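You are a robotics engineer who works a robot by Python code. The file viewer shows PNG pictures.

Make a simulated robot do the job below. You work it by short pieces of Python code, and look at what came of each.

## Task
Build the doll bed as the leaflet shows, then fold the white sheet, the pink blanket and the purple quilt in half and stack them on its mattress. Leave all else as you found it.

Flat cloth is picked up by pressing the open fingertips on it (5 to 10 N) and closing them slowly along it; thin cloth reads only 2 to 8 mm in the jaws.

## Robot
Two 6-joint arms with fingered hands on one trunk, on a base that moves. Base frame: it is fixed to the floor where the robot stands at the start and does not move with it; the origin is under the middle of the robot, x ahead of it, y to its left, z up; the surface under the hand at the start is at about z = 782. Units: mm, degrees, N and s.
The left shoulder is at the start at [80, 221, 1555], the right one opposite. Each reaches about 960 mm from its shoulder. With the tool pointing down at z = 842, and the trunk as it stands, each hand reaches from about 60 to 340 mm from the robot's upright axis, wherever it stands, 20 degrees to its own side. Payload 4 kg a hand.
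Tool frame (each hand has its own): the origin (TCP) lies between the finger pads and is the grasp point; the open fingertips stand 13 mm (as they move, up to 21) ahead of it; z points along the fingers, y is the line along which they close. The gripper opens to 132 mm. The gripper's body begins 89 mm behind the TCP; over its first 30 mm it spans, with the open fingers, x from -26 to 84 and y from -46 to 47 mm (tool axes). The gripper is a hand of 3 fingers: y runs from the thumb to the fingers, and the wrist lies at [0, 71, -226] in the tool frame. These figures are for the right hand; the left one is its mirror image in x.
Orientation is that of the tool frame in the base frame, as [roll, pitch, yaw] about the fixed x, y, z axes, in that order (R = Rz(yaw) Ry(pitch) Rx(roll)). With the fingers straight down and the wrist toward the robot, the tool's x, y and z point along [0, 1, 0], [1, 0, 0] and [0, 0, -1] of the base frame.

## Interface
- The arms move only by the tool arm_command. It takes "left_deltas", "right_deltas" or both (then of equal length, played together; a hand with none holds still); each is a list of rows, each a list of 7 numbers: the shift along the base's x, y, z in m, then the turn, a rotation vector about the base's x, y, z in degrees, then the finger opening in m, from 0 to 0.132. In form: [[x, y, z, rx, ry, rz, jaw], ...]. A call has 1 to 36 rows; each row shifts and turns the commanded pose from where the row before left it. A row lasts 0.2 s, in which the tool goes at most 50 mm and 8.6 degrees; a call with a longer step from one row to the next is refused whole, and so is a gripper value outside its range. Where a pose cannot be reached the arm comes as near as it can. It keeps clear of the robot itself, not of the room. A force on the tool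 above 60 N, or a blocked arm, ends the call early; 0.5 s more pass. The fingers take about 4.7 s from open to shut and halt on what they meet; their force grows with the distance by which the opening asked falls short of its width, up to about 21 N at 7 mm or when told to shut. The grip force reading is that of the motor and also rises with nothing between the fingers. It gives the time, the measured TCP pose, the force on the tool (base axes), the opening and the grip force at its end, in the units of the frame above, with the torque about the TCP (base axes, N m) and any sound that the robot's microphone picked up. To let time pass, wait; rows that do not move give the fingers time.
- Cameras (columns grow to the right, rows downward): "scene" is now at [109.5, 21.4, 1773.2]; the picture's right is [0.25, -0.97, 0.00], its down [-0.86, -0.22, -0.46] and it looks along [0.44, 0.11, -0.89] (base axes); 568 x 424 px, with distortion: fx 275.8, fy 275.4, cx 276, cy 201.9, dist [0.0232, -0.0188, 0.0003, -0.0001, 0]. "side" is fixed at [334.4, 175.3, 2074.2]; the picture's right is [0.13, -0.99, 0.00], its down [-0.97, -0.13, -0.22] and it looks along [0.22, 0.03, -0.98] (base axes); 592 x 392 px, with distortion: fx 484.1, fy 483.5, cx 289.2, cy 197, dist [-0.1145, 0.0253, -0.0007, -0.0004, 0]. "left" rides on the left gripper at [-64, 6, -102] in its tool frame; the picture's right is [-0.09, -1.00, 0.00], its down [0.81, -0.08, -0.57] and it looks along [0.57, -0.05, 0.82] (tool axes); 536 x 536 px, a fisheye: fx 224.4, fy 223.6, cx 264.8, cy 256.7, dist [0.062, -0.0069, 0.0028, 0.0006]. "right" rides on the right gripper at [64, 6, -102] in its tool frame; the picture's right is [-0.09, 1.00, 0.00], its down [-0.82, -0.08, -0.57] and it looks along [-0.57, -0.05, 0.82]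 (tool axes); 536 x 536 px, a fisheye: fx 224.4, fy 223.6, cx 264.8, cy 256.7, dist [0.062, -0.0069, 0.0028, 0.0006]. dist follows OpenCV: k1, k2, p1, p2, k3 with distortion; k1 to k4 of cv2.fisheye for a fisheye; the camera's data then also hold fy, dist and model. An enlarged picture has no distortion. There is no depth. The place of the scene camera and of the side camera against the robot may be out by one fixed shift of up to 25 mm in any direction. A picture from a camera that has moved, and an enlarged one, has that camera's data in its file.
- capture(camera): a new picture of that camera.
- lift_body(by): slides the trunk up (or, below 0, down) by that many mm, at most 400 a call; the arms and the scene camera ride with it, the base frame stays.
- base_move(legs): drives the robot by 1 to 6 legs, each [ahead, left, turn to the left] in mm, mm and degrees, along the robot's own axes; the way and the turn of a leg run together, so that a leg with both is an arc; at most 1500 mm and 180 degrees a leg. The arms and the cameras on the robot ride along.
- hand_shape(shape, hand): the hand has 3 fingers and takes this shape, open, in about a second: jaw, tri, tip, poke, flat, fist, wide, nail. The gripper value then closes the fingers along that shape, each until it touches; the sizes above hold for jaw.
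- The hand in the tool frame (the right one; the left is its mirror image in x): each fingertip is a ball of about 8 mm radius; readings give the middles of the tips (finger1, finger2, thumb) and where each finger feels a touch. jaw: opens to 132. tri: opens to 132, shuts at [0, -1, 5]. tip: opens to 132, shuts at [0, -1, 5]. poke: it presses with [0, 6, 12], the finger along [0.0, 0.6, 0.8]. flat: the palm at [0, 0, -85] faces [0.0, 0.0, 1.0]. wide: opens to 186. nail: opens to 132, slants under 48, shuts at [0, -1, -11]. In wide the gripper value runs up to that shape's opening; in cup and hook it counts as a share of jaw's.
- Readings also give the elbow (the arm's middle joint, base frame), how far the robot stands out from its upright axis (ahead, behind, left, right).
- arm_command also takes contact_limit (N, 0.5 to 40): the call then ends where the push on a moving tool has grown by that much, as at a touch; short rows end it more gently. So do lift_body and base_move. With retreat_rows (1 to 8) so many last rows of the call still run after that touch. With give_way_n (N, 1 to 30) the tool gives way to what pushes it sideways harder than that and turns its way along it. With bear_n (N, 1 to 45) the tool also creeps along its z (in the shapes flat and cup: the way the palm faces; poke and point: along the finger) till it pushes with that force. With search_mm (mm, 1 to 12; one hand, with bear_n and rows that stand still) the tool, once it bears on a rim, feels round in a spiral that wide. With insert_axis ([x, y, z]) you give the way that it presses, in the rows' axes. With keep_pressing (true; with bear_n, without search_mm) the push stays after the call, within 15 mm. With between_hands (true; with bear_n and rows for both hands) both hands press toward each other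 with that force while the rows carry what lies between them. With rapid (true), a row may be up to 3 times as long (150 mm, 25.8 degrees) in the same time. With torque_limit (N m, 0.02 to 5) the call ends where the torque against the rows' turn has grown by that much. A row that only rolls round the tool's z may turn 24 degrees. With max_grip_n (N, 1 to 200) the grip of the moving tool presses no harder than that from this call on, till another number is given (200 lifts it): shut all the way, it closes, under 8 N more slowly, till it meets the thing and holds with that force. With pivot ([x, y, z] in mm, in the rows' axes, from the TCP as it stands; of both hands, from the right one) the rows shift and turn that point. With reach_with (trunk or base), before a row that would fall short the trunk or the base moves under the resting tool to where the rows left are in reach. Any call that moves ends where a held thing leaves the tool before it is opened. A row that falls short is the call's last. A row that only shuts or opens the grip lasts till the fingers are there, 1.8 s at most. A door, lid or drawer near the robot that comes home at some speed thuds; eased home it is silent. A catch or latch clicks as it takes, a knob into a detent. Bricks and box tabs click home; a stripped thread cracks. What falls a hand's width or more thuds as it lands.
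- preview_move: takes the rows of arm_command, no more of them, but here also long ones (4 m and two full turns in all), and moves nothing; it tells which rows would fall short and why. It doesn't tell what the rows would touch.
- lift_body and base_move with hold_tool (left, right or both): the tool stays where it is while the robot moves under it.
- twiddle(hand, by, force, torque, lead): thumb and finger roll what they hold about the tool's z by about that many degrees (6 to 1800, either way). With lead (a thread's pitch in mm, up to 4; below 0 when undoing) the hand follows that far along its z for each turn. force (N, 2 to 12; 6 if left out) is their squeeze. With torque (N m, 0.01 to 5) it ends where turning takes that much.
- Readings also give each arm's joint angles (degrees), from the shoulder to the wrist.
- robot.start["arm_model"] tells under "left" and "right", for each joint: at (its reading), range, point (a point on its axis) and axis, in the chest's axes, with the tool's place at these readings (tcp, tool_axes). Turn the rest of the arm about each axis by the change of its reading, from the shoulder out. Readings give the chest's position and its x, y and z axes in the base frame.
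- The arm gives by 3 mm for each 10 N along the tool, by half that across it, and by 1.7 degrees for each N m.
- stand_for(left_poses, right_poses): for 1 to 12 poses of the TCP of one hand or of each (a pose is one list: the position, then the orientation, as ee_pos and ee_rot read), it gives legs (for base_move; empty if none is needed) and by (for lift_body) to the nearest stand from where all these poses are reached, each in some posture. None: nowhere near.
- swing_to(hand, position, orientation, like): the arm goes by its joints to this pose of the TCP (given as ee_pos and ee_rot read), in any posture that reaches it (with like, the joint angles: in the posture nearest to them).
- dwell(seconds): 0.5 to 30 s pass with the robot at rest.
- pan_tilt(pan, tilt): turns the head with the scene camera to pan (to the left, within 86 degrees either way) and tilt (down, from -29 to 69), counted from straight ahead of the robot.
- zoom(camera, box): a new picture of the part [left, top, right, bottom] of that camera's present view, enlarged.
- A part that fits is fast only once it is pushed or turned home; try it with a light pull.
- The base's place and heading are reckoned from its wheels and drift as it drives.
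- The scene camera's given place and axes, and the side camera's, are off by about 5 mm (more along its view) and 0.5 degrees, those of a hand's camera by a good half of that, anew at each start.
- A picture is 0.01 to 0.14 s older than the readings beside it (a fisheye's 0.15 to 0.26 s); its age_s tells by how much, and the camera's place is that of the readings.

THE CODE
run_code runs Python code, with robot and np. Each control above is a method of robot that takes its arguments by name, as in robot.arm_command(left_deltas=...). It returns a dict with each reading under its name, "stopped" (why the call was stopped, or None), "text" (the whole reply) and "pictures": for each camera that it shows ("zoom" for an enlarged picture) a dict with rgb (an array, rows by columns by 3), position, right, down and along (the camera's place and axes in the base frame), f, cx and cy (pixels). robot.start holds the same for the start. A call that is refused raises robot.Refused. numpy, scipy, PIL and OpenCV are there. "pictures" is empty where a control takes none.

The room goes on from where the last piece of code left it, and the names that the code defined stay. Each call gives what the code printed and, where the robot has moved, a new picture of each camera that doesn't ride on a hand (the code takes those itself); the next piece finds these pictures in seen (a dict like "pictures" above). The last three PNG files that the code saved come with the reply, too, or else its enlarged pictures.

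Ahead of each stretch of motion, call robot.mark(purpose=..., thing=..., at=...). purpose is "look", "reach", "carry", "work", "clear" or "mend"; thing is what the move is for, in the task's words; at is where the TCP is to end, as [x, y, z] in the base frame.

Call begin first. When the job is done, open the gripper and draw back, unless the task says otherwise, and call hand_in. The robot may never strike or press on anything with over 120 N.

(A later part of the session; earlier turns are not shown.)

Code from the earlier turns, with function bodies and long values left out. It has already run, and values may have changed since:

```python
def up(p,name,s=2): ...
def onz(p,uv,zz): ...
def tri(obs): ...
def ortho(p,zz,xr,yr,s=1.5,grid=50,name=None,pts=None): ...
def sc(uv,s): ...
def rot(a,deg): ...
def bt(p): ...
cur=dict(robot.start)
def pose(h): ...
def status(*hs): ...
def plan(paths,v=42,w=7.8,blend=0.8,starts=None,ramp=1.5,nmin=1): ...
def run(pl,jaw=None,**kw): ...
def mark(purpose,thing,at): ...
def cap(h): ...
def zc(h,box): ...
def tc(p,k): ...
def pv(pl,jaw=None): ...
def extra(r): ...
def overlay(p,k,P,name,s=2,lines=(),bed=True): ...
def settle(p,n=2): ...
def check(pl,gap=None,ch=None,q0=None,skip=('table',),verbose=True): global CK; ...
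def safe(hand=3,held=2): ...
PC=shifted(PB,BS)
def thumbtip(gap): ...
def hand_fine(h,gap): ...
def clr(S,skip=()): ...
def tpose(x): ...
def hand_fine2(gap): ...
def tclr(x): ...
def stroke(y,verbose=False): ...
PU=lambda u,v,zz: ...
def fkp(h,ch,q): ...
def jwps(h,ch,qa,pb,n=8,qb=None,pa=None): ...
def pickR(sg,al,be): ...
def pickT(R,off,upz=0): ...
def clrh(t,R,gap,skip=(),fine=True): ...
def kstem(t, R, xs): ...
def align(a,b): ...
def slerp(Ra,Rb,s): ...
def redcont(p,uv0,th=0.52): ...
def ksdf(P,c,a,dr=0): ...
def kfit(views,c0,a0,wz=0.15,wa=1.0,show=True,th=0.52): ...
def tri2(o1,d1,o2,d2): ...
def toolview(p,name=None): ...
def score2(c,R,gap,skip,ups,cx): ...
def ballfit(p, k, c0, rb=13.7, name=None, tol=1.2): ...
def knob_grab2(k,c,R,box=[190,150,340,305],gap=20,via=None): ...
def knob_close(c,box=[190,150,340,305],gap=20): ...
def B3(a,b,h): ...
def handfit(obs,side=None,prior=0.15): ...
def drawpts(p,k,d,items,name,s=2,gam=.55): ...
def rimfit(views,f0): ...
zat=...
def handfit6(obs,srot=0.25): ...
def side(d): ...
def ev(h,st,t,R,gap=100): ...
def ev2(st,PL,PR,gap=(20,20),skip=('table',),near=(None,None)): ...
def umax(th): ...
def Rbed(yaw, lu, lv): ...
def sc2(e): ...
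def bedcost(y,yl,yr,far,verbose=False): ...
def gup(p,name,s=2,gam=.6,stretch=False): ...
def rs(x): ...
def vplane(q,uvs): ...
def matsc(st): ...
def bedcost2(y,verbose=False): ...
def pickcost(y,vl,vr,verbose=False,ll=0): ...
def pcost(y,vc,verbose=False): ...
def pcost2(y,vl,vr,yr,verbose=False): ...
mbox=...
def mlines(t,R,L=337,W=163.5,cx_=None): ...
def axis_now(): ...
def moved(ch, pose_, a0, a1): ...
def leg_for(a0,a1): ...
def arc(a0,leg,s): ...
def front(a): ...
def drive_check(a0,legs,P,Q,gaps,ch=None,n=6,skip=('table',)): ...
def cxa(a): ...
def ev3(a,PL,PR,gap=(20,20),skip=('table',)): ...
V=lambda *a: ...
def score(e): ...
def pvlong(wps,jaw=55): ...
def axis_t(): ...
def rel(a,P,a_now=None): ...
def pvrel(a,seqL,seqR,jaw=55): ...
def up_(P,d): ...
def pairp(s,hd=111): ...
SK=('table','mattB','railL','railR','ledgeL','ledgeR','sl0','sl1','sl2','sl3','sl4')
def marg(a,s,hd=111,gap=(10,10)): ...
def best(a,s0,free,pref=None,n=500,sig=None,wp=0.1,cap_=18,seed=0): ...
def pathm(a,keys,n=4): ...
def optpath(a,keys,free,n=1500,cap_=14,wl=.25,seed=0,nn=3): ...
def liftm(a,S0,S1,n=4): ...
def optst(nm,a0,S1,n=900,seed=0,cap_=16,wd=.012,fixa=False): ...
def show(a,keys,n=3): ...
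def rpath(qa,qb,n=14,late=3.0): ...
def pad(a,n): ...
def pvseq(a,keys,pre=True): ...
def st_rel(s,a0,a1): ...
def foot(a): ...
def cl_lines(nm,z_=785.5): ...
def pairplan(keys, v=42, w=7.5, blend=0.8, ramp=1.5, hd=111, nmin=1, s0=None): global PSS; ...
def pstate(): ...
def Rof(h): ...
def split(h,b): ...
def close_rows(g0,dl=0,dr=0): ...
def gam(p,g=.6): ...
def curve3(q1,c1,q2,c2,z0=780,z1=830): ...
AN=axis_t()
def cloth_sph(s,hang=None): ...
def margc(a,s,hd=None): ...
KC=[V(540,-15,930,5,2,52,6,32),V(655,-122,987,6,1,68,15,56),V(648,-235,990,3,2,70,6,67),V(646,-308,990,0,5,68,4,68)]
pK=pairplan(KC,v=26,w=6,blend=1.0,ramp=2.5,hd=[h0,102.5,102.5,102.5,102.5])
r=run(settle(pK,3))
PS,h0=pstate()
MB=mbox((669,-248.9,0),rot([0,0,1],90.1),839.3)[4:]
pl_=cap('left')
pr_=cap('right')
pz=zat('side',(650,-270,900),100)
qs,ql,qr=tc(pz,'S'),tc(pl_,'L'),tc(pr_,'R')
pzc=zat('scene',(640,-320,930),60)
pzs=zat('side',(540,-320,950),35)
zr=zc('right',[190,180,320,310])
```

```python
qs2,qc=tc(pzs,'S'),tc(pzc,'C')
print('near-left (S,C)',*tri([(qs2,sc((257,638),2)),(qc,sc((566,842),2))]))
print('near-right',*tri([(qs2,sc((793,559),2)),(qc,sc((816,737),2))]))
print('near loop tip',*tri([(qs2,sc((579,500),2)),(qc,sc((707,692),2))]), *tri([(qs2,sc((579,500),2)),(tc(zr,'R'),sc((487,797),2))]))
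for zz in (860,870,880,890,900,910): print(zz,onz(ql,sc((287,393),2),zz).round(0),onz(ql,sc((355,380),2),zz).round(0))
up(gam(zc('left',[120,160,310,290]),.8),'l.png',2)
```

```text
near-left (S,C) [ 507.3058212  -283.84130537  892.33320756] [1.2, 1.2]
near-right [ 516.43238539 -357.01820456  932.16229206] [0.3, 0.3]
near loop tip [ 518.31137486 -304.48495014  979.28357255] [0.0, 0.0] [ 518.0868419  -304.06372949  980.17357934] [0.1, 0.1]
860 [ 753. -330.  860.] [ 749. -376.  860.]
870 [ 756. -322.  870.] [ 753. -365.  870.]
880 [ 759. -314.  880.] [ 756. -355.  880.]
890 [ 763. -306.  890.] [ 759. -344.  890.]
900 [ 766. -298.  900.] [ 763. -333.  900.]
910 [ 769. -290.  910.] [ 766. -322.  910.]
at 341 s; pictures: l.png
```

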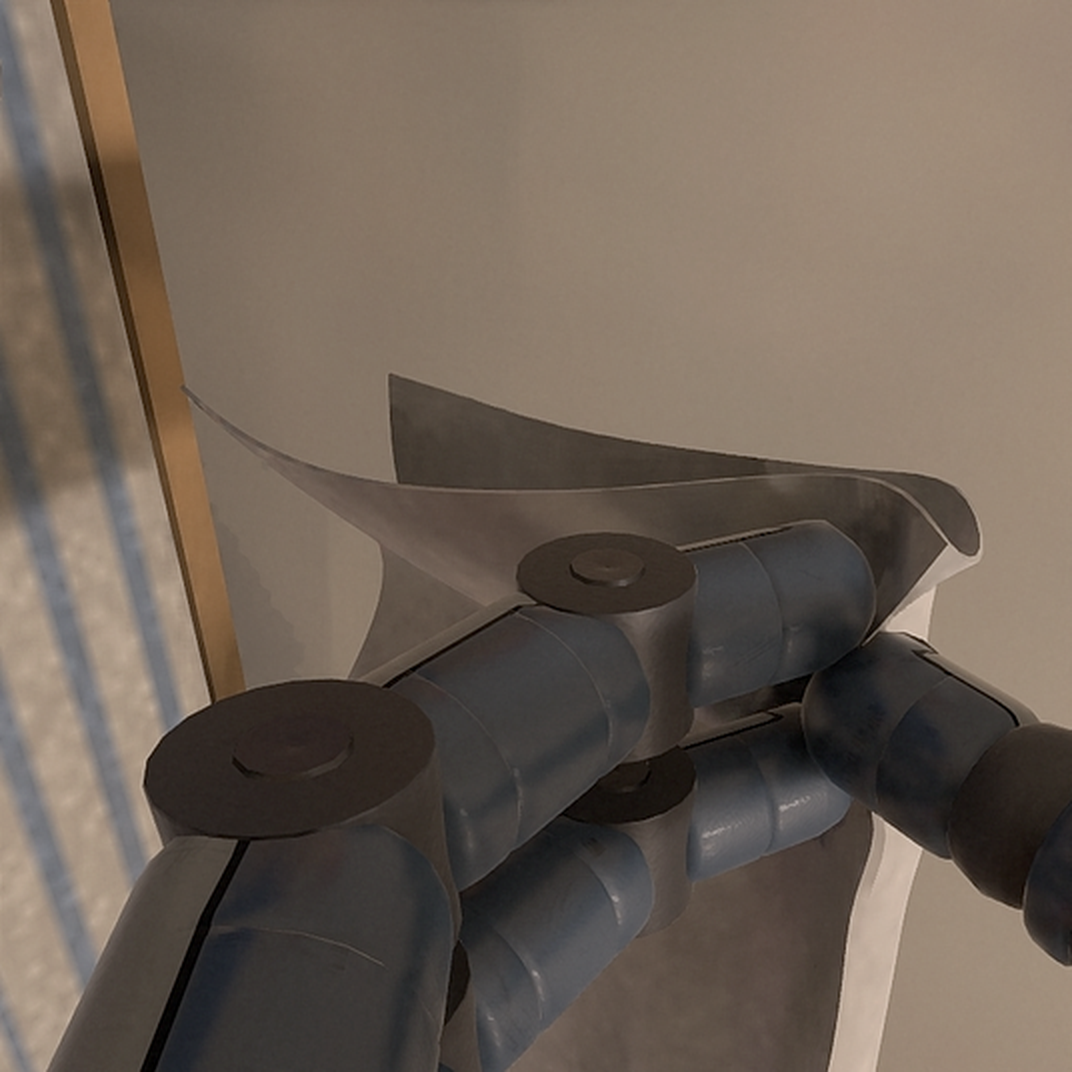

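```python
KD=[V(647,-318,980,4,5,64,4,64),V(647,-315,970,4,5,62,4,62),V(647,-299,954,4,6,57,3,57),V(647,-274,931,4,6,52,2,52),V(647,-245,903,4,6,47,0,48),V(647,-214,876,4,6,45,-1,45)]
show(AN,[PS]+KD,1)
pD=pairplan(KD,v=10,w=3,blend=1.0,ramp=2,hd=102.3)
check(pD,gap=10,skip=SK)
if safe() and pv(pD):
    mark('work','white sheet',(647,-214,880))
    r=run(settle(pD,3)); status('left','right'); print(extra(r)); PS,h0=pstate(); print(PS.round(1),h0)
    pl_=cap('left'); pr_=cap('right'); up(gam(pl_,.8),'l.png',2); up(gam(pr_,.8),'r.png',2)
    pz=zat('side',(650,-250,870),100); overlay(gam(pz,.8),'S',PC,'s.png',lines=MB,bed=False)
```

```text
[ 647. -318.  980.    4.    5.   64.    4.   64.] 16 L 37 2 40 shelf11 64 shelf8 R 16 4 144 shelf12 55 kNR23 aa 66 cl 12.6 railR0
[ 647. -315.  970.    4.    5.   62.    4.   62.] 17 L 37 2 42 shelf11 59 kFL6 R 17 4 145 shelf12 50 kNR23 aa 66 cl 99 
[ 647. -299.  954.    4.    6.   57.    3.   57.] 15 L 43 2 41 shelf11 52 kFL6 R 15 4 140 shelf12 46 kNR17 aa 61 cl 99 
[ 647. -274.  931.    4.    6.   52.    2.   52.] 15 L 46 2 45 shelf11 39 kFL6 R 15 4 133 shelf12 42 kNL0 aa 60 cl 99 
[ 647. -245.  903.    4.    6.   47.    0.   48.] 16 L 48 2 53 shelf11 22 pillowB17 R 16 4 121 shelf12 29 kNL0 aa 56 cl 99 
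[ 647. -214.  876.    4.    6.   45.   -1.   45.] 16 L 47 2 70 shelf11 21 pillowB17 R 19 4 110 kNL11 25 kNL0 aa 55 cl 99 
left 19 rows; joint margin (32, 0, 2) arm (39.9, 'shelf10', 0) hand (21.3, 'pillowB17', 15) held (999,) dq 4 q end [-10.  22.  50. 100. -49.  66.]
right 19 rows; joint margin (15, 0, 4) arm (110.1, 'kNL11', 18) hand (24.5, 'kNL0', 16) held (999,) dq 2 q end [-27.   5.  91.  -5. -96.  91.]
  arm to arm (53, 17, 43, 20)
["left joints allow a turn about the tool's z of: [290.0, -50.0]", "right joints allow a turn about the tool's z of: [70.0, -30.0]", 'stops so far: 1']
t 346.2 stopped None
left [ 747.5 -200.1  881.6] yaw 94.1 zax [ 0.152 -0.694 -0.704] F [-1.5  0.2 -0.7] gap 5.0 grip 20.6 q [-10.  21.  52.  99. -49.  67.]
right [ 544.2 -214.1  882.5] yaw -85.8 zax [ 0.035 -0.705 -0.708] F [ 1.3 -1.2  3.5] gap 0.0 grip 20.7 q [-27.   4.  92.  -5. -97.  91.]
['left_mean force: [-1.18, 0.05, -0.84]', 'right_mean force: [1.48, -0.76, 3.25]']
[ 646.6 -212.7  876.4    4.     5.9   44.9   -0.8   44.9] 102.37492591208316
at 347 s; pictures: scene, side, l.png, r.png, s.png
```

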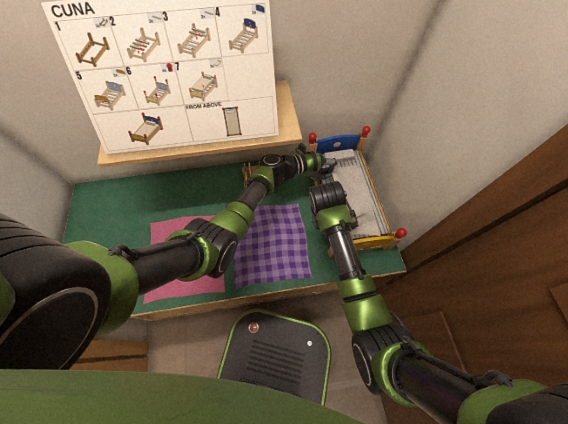

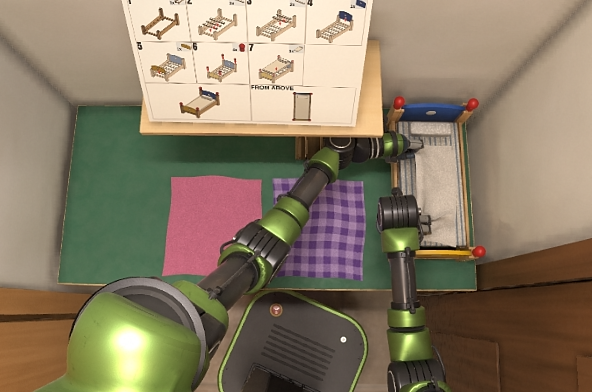

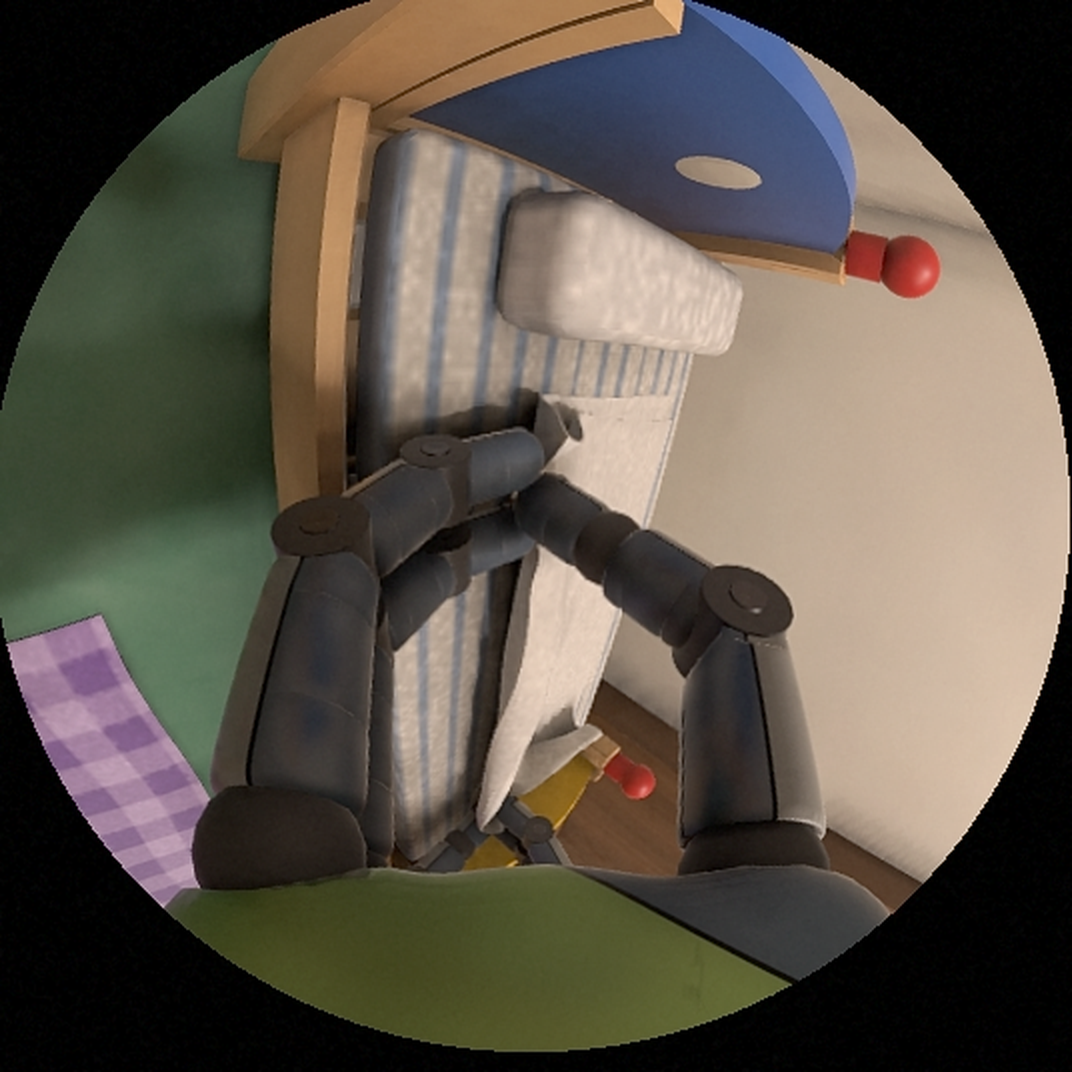

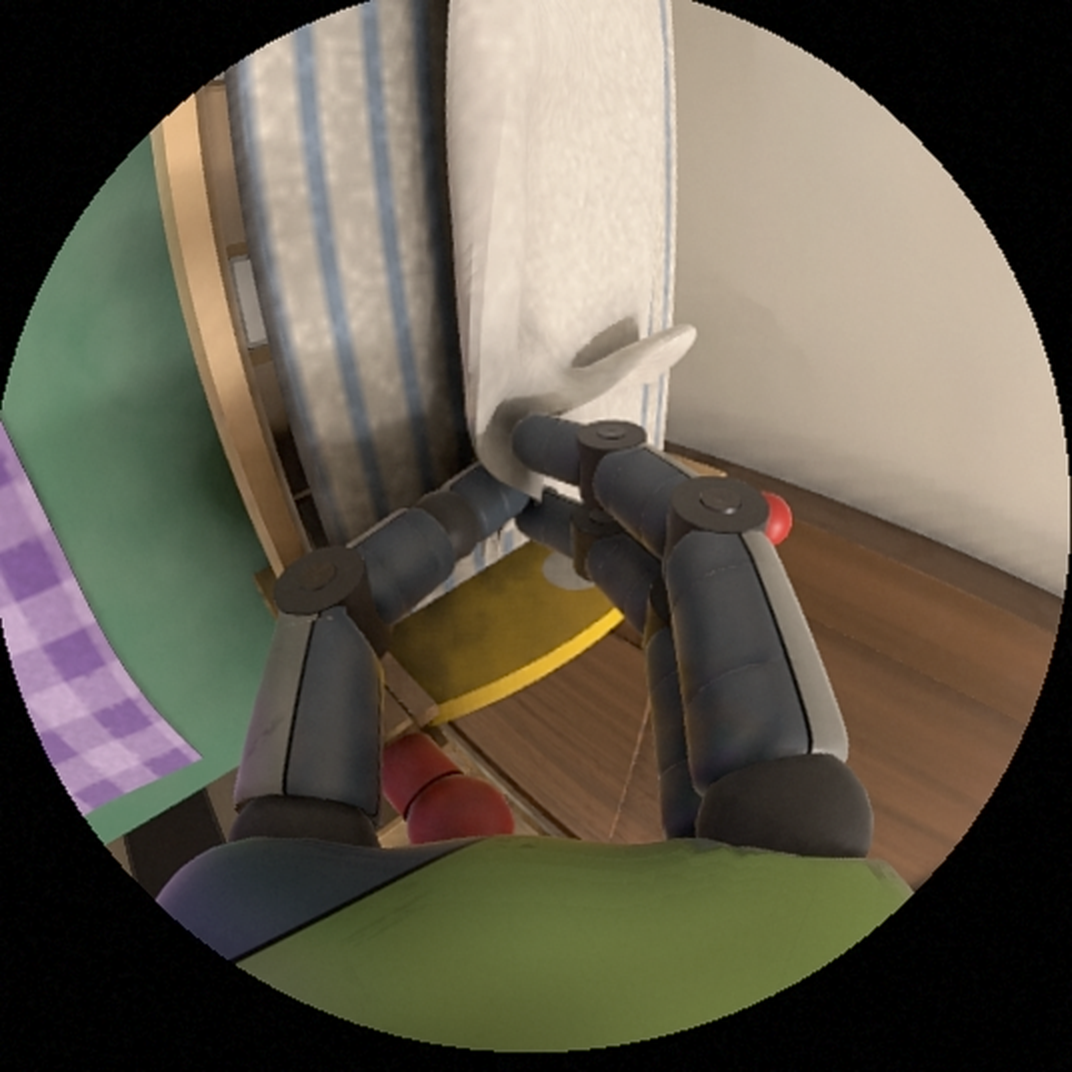

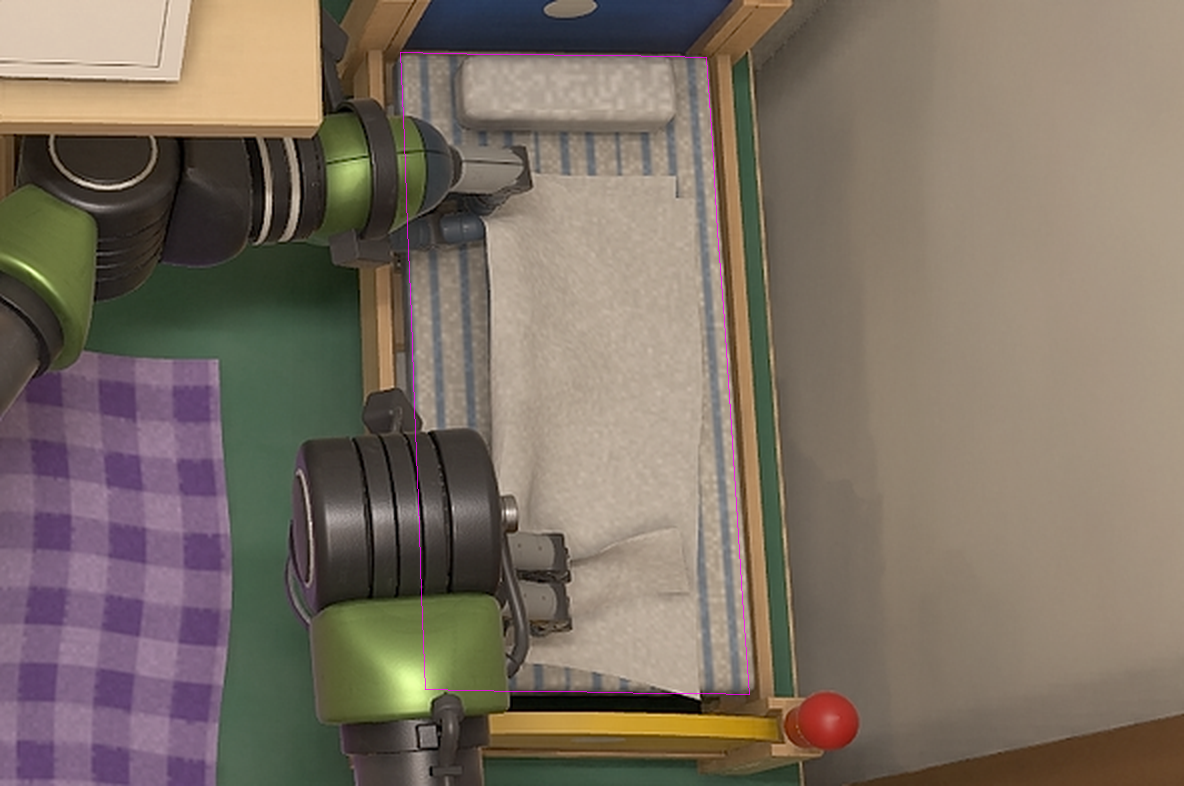

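```python
mark('clear','white sheet',(647,-165,925))
KE=[PS+V(0,1,4,0,0,0,0,0),PS+V(0,3,9,0,0,0,0,0),PS+V(0,8,13,0,0,0,0,0)]
pE=pairplan(KE,v=3,w=3,blend=.5,ramp=1,hd=h0); n1=len(pE['left'])
pE2=pairplan([KE[-1]+V(0,42,30,0,0,3,0,0)],v=14,w=3,ramp=1.5,hd=h0,s0=KE[-1])
pE={h:pE[h]+pE2[h] for h in pE}; print(n1,len(pE['left']))
check(pE,gap=36,skip=SK)
if safe() and pv(pE,{'left':36,'right':36}):
    r=run(settle(pE,2),jaw={'left':36,'right':36}); status('left','right'); print(extra(r)); PS,h0=pstate()
    pl_=cap('left'); pr_=cap('right'); up(gam(pl_,.8),'l.png',2); up(gam(pr_,.8),'r.png',2)
    pz=zat('side',(650,-250,870),100); overlay(gam(pz,.8),'S',PC,'s.png',lines=MB,bed=False)
```

```text
7 13
left 13 rows; joint margin (39, 12, 1) arm (41.6, 'shelf13', 12) hand (24.6, 'pillowB17', 0) held (999,) dq 3 q end [ -4.  14.  67.  94. -55.  77.]
right 13 rows; joint margin (11, 12, 4) arm (108.4, 'shelf13', 12) hand (25.8, 'kNL0', 0) held (999,) dq 1 q end [ -34.    6.   97.   -5. -104.   97.]
  arm to arm (54, 0, 43, 20)
["left joints allow a turn about the tool's z of: [280.0, -50.0]", "right joints allow a turn about the tool's z of: [70.0, -20.0]", 'stops so far: 1']
t 350.3 stopped None
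left [ 748.5 -150.3  924.9] yaw 94.5 zax [ 0.151 -0.727 -0.67 ] F [-0.7 -0.2 -1.6] gap 37.2 grip 0.0 q [ -4.  13.  68.  93. -54.  78.]
right [ 544.8 -164.3  924.6] yaw -86.3 zax [ 0.029 -0.705 -0.708] F [ 1.1 -0.4 -0.1] gap 36.9 grip 0.0 q [ -34.    6.   97.   -5. -104.   97.]
['left_mean force: [-0.74, 0.08, -1.48]', 'right_mean force: [1.32, -0.22, -0.08]']
at 350 s; pictures: scene, side, l.png, r.png, s.png
```

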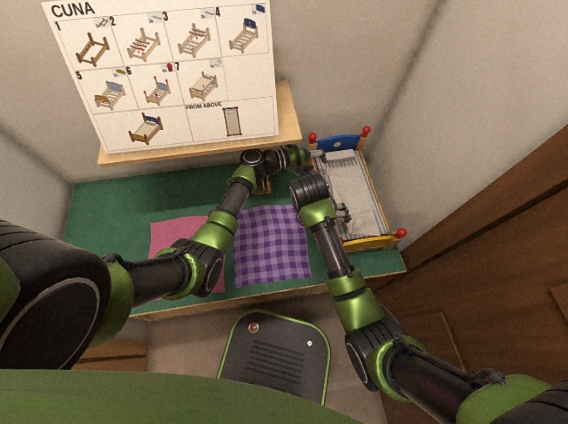

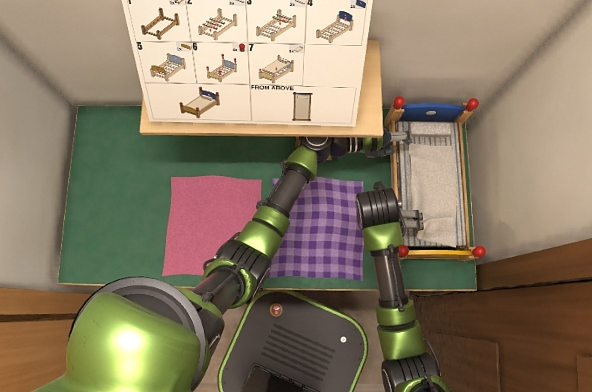

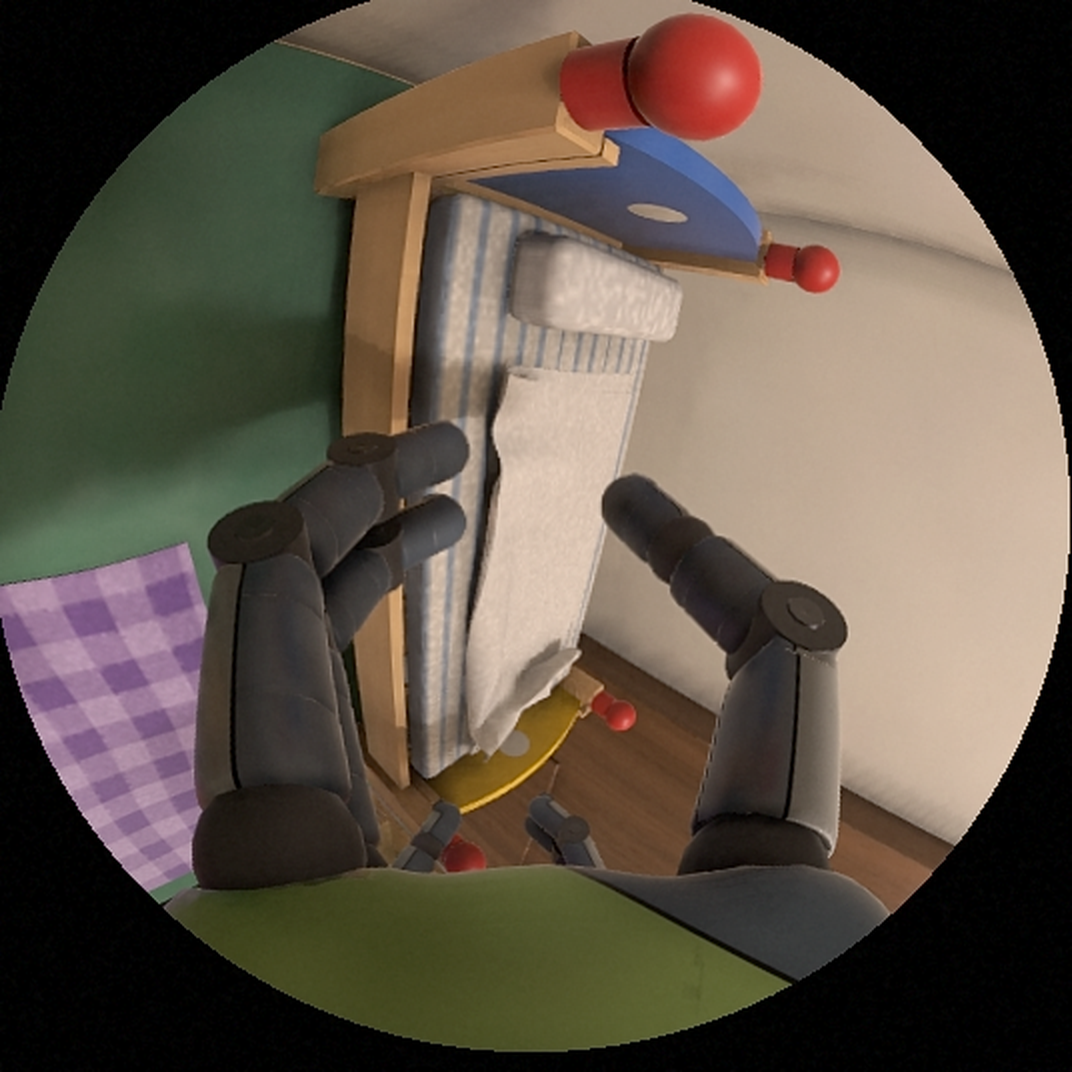

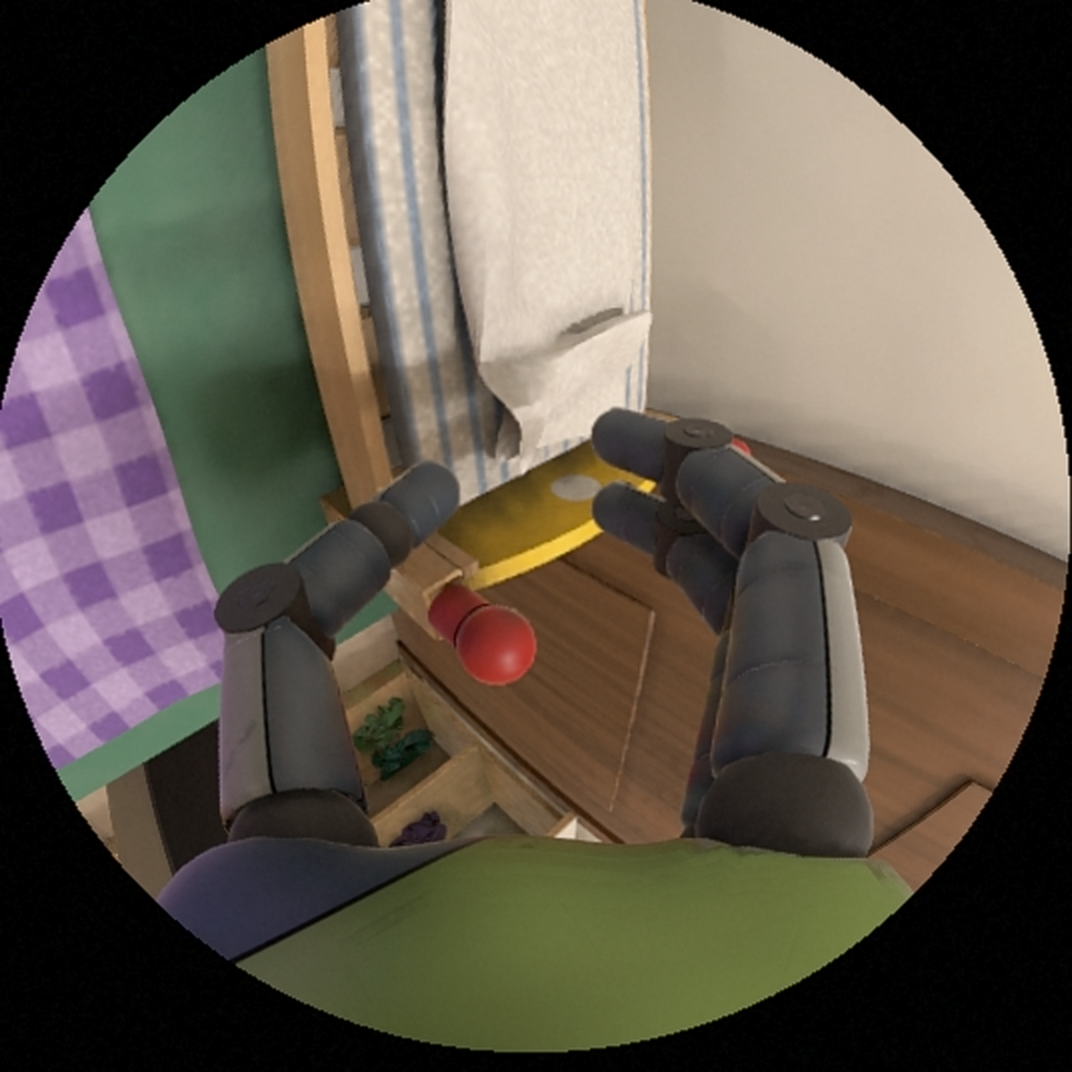

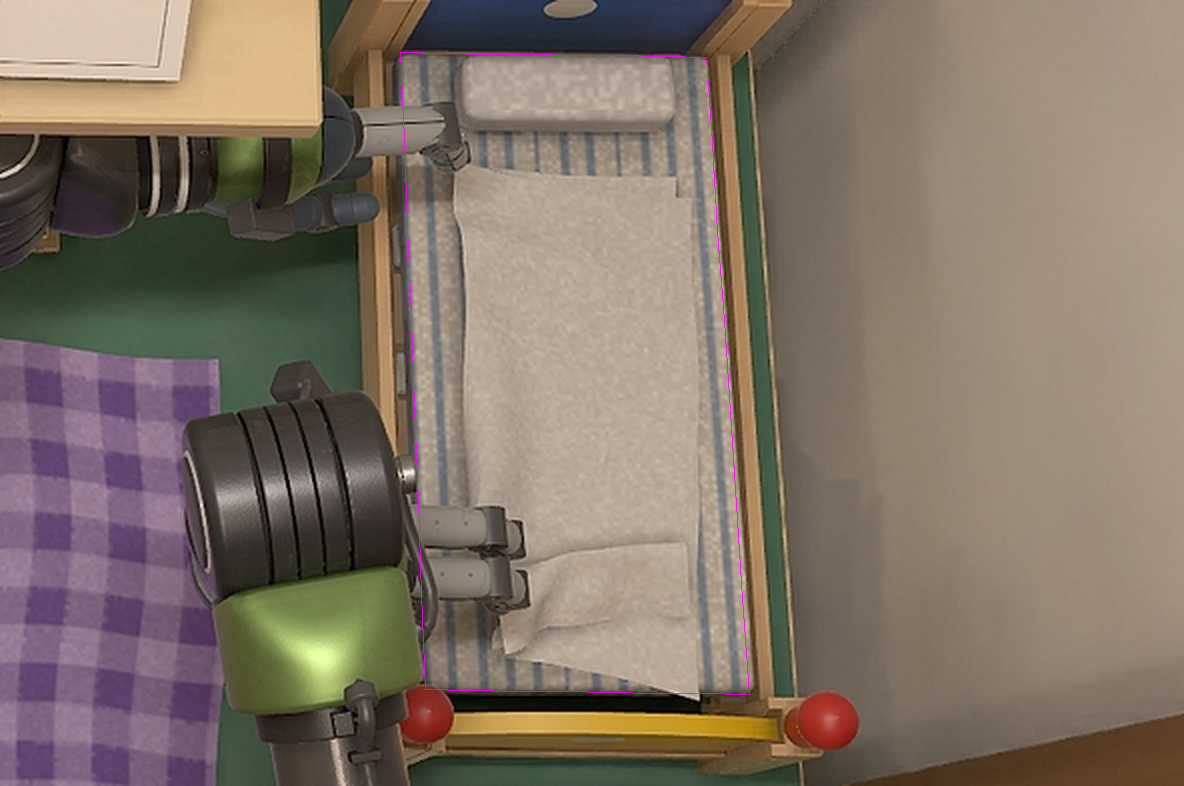

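```python
pzs=zat('side',(550,-260,865),40); up(gam(pzs,1),'s.png',2)
zr=zc('right',[220,120,360,260]); up(gam(zr,1.1),'r.png',2)
zl=zc('left',[210,300,320,410]); up(gam(zl,1.1),'l.png',2)
```

```text
at 350 s; pictures: s.png, r.png, l.png
```

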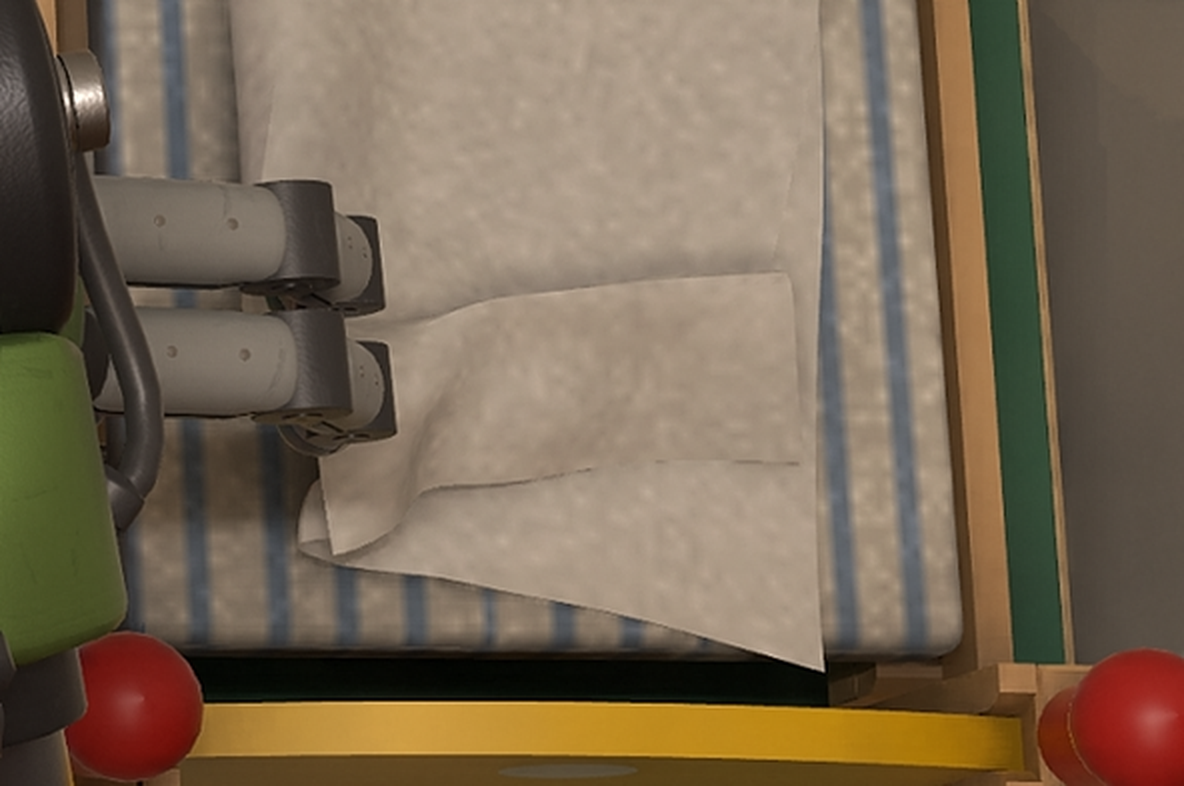

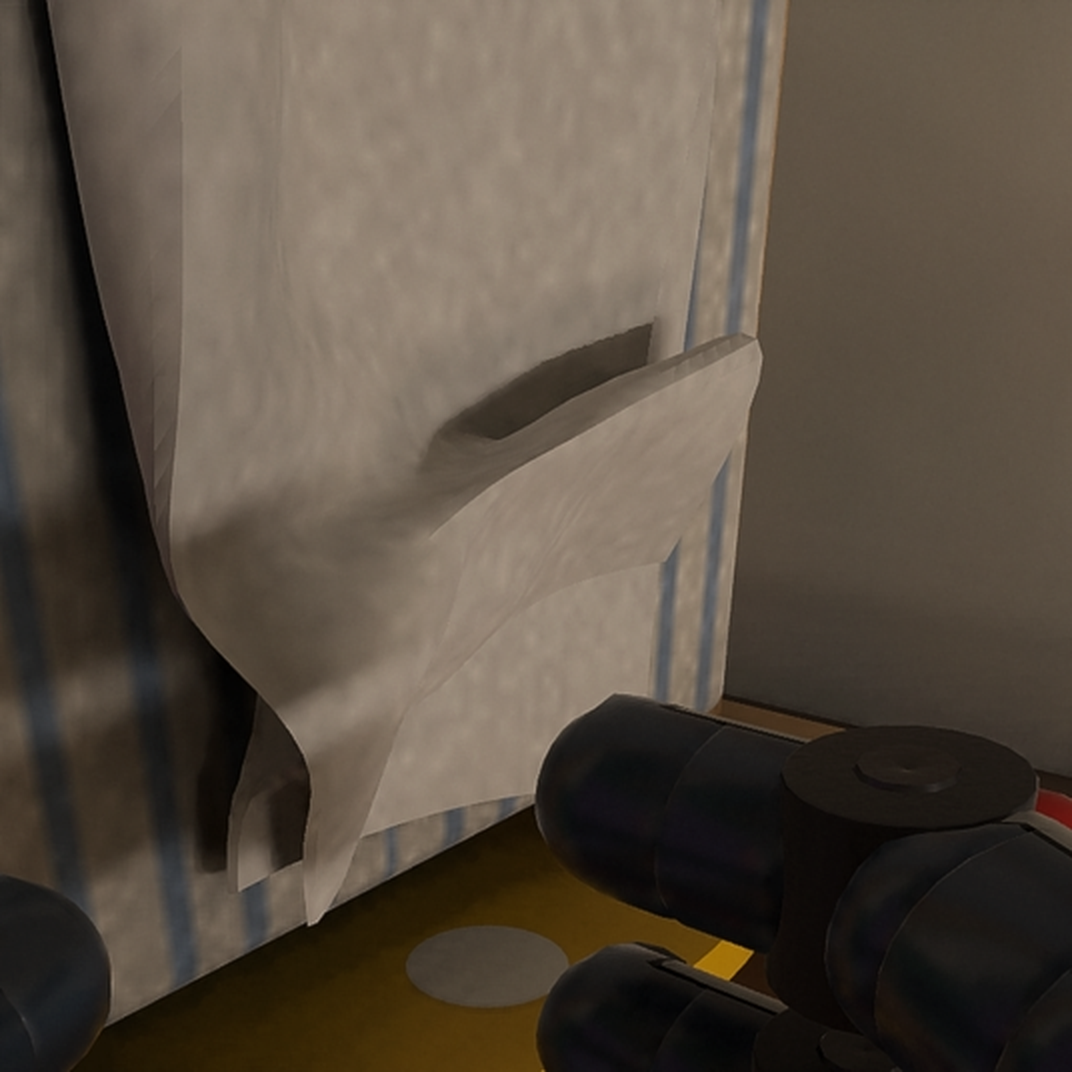

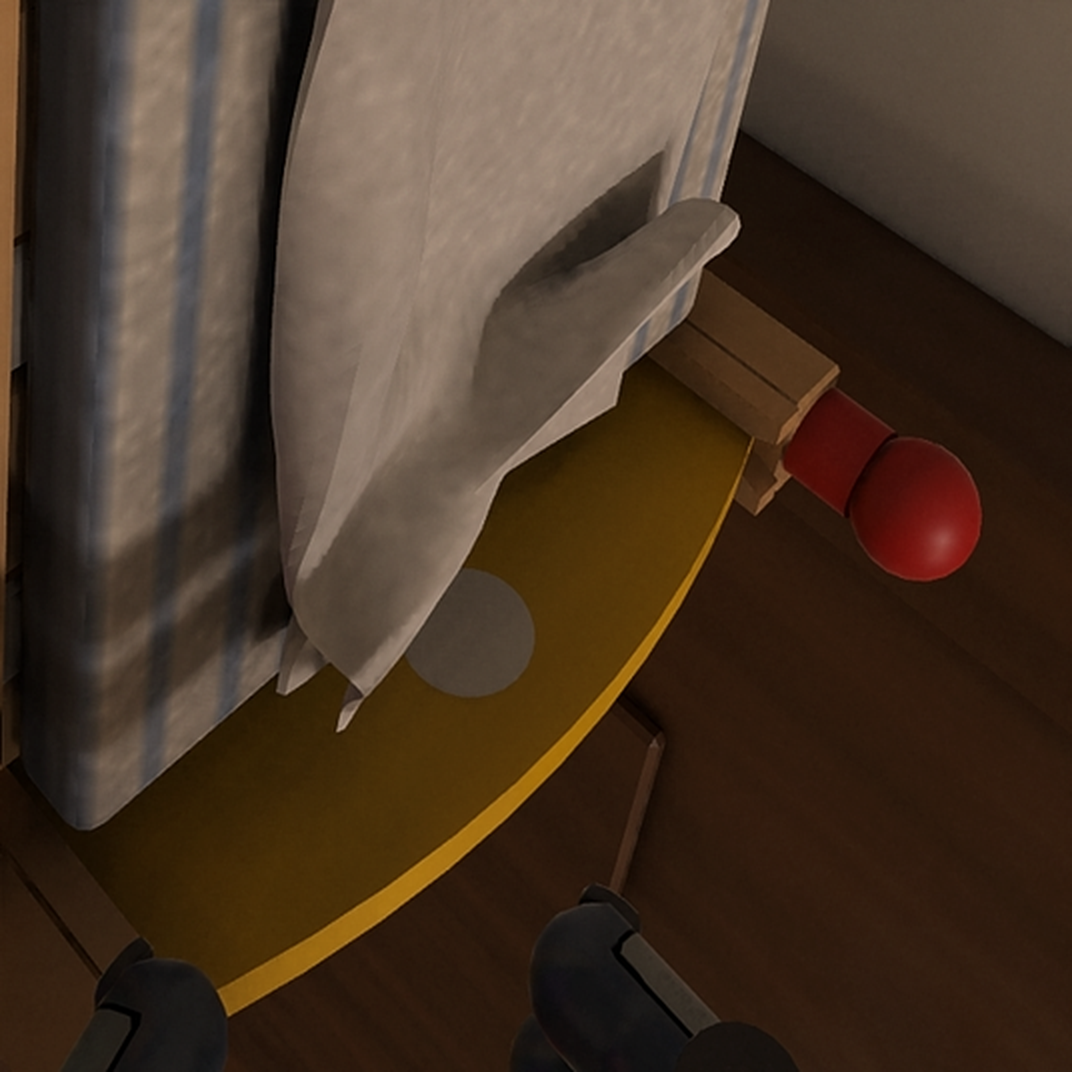

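```python
qs2,qr,ql=tc(pzs,'S'),tc(zr,'R'),tc(zl,'L')
for nm,a,b in (('top corner',(800,464),(667,562)),('pleat tip',(790,275),(755,338)),('fold tip up',(334,554),(313,925)),('fold low',(298,546),(238,891))):
    print(nm,*tri([(qs2,sc(a,2)),(qr,sc(b,2))]))
print('bottom corner',onz(qs2,sc((825,672),2),860))
curve3(qs2,[(334,554),(390,535),(420,492),(500,484),(590,468),(660,461),(800,464)],qr,[(360,840),(400,720),(450,665),(520,610),(590,575),(667,562)],850,910)
print('ridge'); curve3(qs2,[(380,325),(420,320),(490,298),(600,285),(700,275),(790,272)],qr,[(440,530),(500,480),(570,440),(650,390),(745,338)],850,910)
ortho(tc(gam(pz,.9),'S'),863,(480,800),(-350,-150),3,20,'o.png')
```

```text
top corner [ 538.30105711 -300.65956331  864.80244706] [0.7, 0.7]
pleat tip [ 573.2159196  -295.51527303  880.1491408 ] [0.7, 0.7]
fold tip up [ 516.46359829 -204.10304305  879.44257764] [0.3, 0.3]
fold low [ 519.47430208 -200.05674593  869.47728227] [0.6, 0.6]
bottom corner [ 497.30105332 -304.31417038  860.        ]
(360, 840) [ 522.6 -217.4  875.5] 0.2
(400, 720) [ 531.7 -235.6  866. ] 0.6
(450, 665) [ 534.9 -250.2  862.5] 0.7
(520, 610) [ 537.9 -269.3  860. ] 0.3
(590, 575) [ 538.5 -288.9  858.5] 0.3
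(667, 562) [ 538.9 -301.   865. ] 4.1
ridge
(440, 530) [ 562.6 -224.4  884. ] 0.6
(500, 480) [ 566.2 -235.3  884. ] 0.5
(570, 440) [ 568.3 -249.4  883.5] 0.2
(650, 390) [ 571.  -269.   881.5] 0.3
(745, 338) [ 573.7 -296.1  878.5] 1.3
at 350 s; pictures: o.png
```

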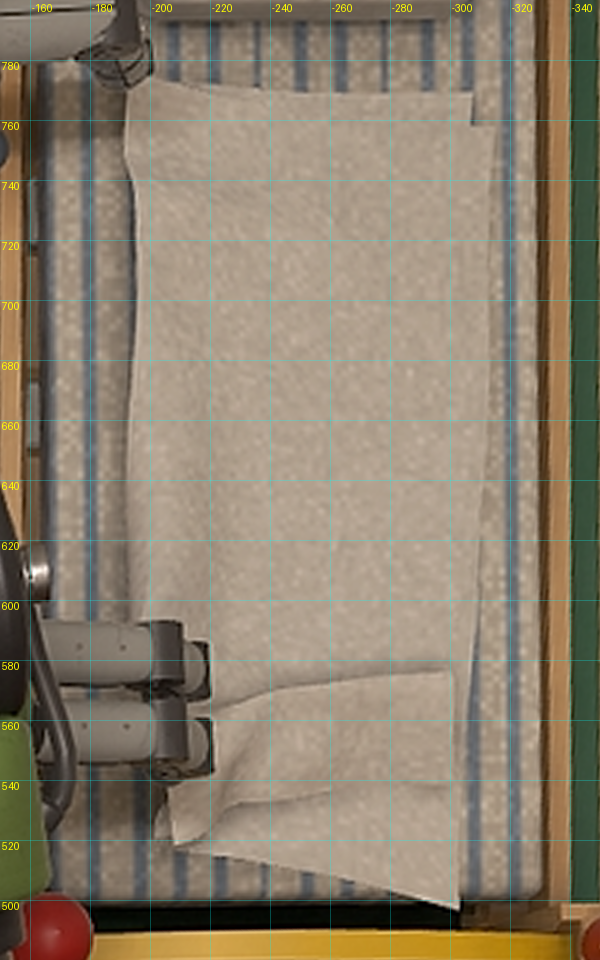

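```python
mark('mend','white sheet',(549,-305,890))
Rs=Rbed(-90,2,42); TH=V(-0.3,-38.7,4.2)
def thumb_at(u,v,zb,R_=None):
    R_=Rs if R_ is None else R_; return (V(u,v,zb+8.7)-R_@TH,R_)
pS=plan({'right':[thumb_at(548,-235,915),thumb_at(549,-281,892),thumb_at(549,-283,872)]},v=17,w=4,ramp=2.5,blend=.9)
pS['right']+=[thumb_at(549,-283,zz) for zz in (869,867,865.5)]
check(pS,gap=60,skip=SK); print(pS['right'][-1][0])
if safe() and pv(pS,{'right':60}):
    r=run(settle(pS,3),jaw={'right':60}); status('right'); print(extra(r)); t,R=pose('right'); print(t+R@np.array(cur['right_fingertips'][2]))
    zr=zc('right',[130,170,330,370]); up(gam(zr,.9),'r.png',2); up(gam(zc('left',[210,300,330,420]),.9),'l.png',2); up(zat('side',(550,-260,865),40),'s.png',2)
```

```text
right 16 rows; joint margin (9, 5, 4) arm (106.8, 'shelf13', 0) hand (32.4, 'kNR18', 15) held (999,) dq 2 q end [-13.   6.  94.  -2. -98.  78.]
  arm to arm (56, 0, 43, 20)
[ 549.15323936 -308.94406249  903.22244199]
["right joints allow a turn about the tool's z of: [90.0, -30.0]", 'stops so far: 1']
t 354.2 stopped None
right [ 548.5 -308.5  903.3] yaw -89.8 zax [ 0.04  -0.67  -0.742] F [ 1.4 -0.2  0.5] gap 59.8 grip 0.1 q [-13.   5.  95.  -2. -98.  78.]
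['left_mean force: [-0.66, -0.11, -1.51]', 'right_mean force: [1.51, 0.04, 0.45]']
[ 548.69184406 -282.26935652  874.62315752]
at 354 s; pictures: scene, side, r.png, l.png, s.png
```

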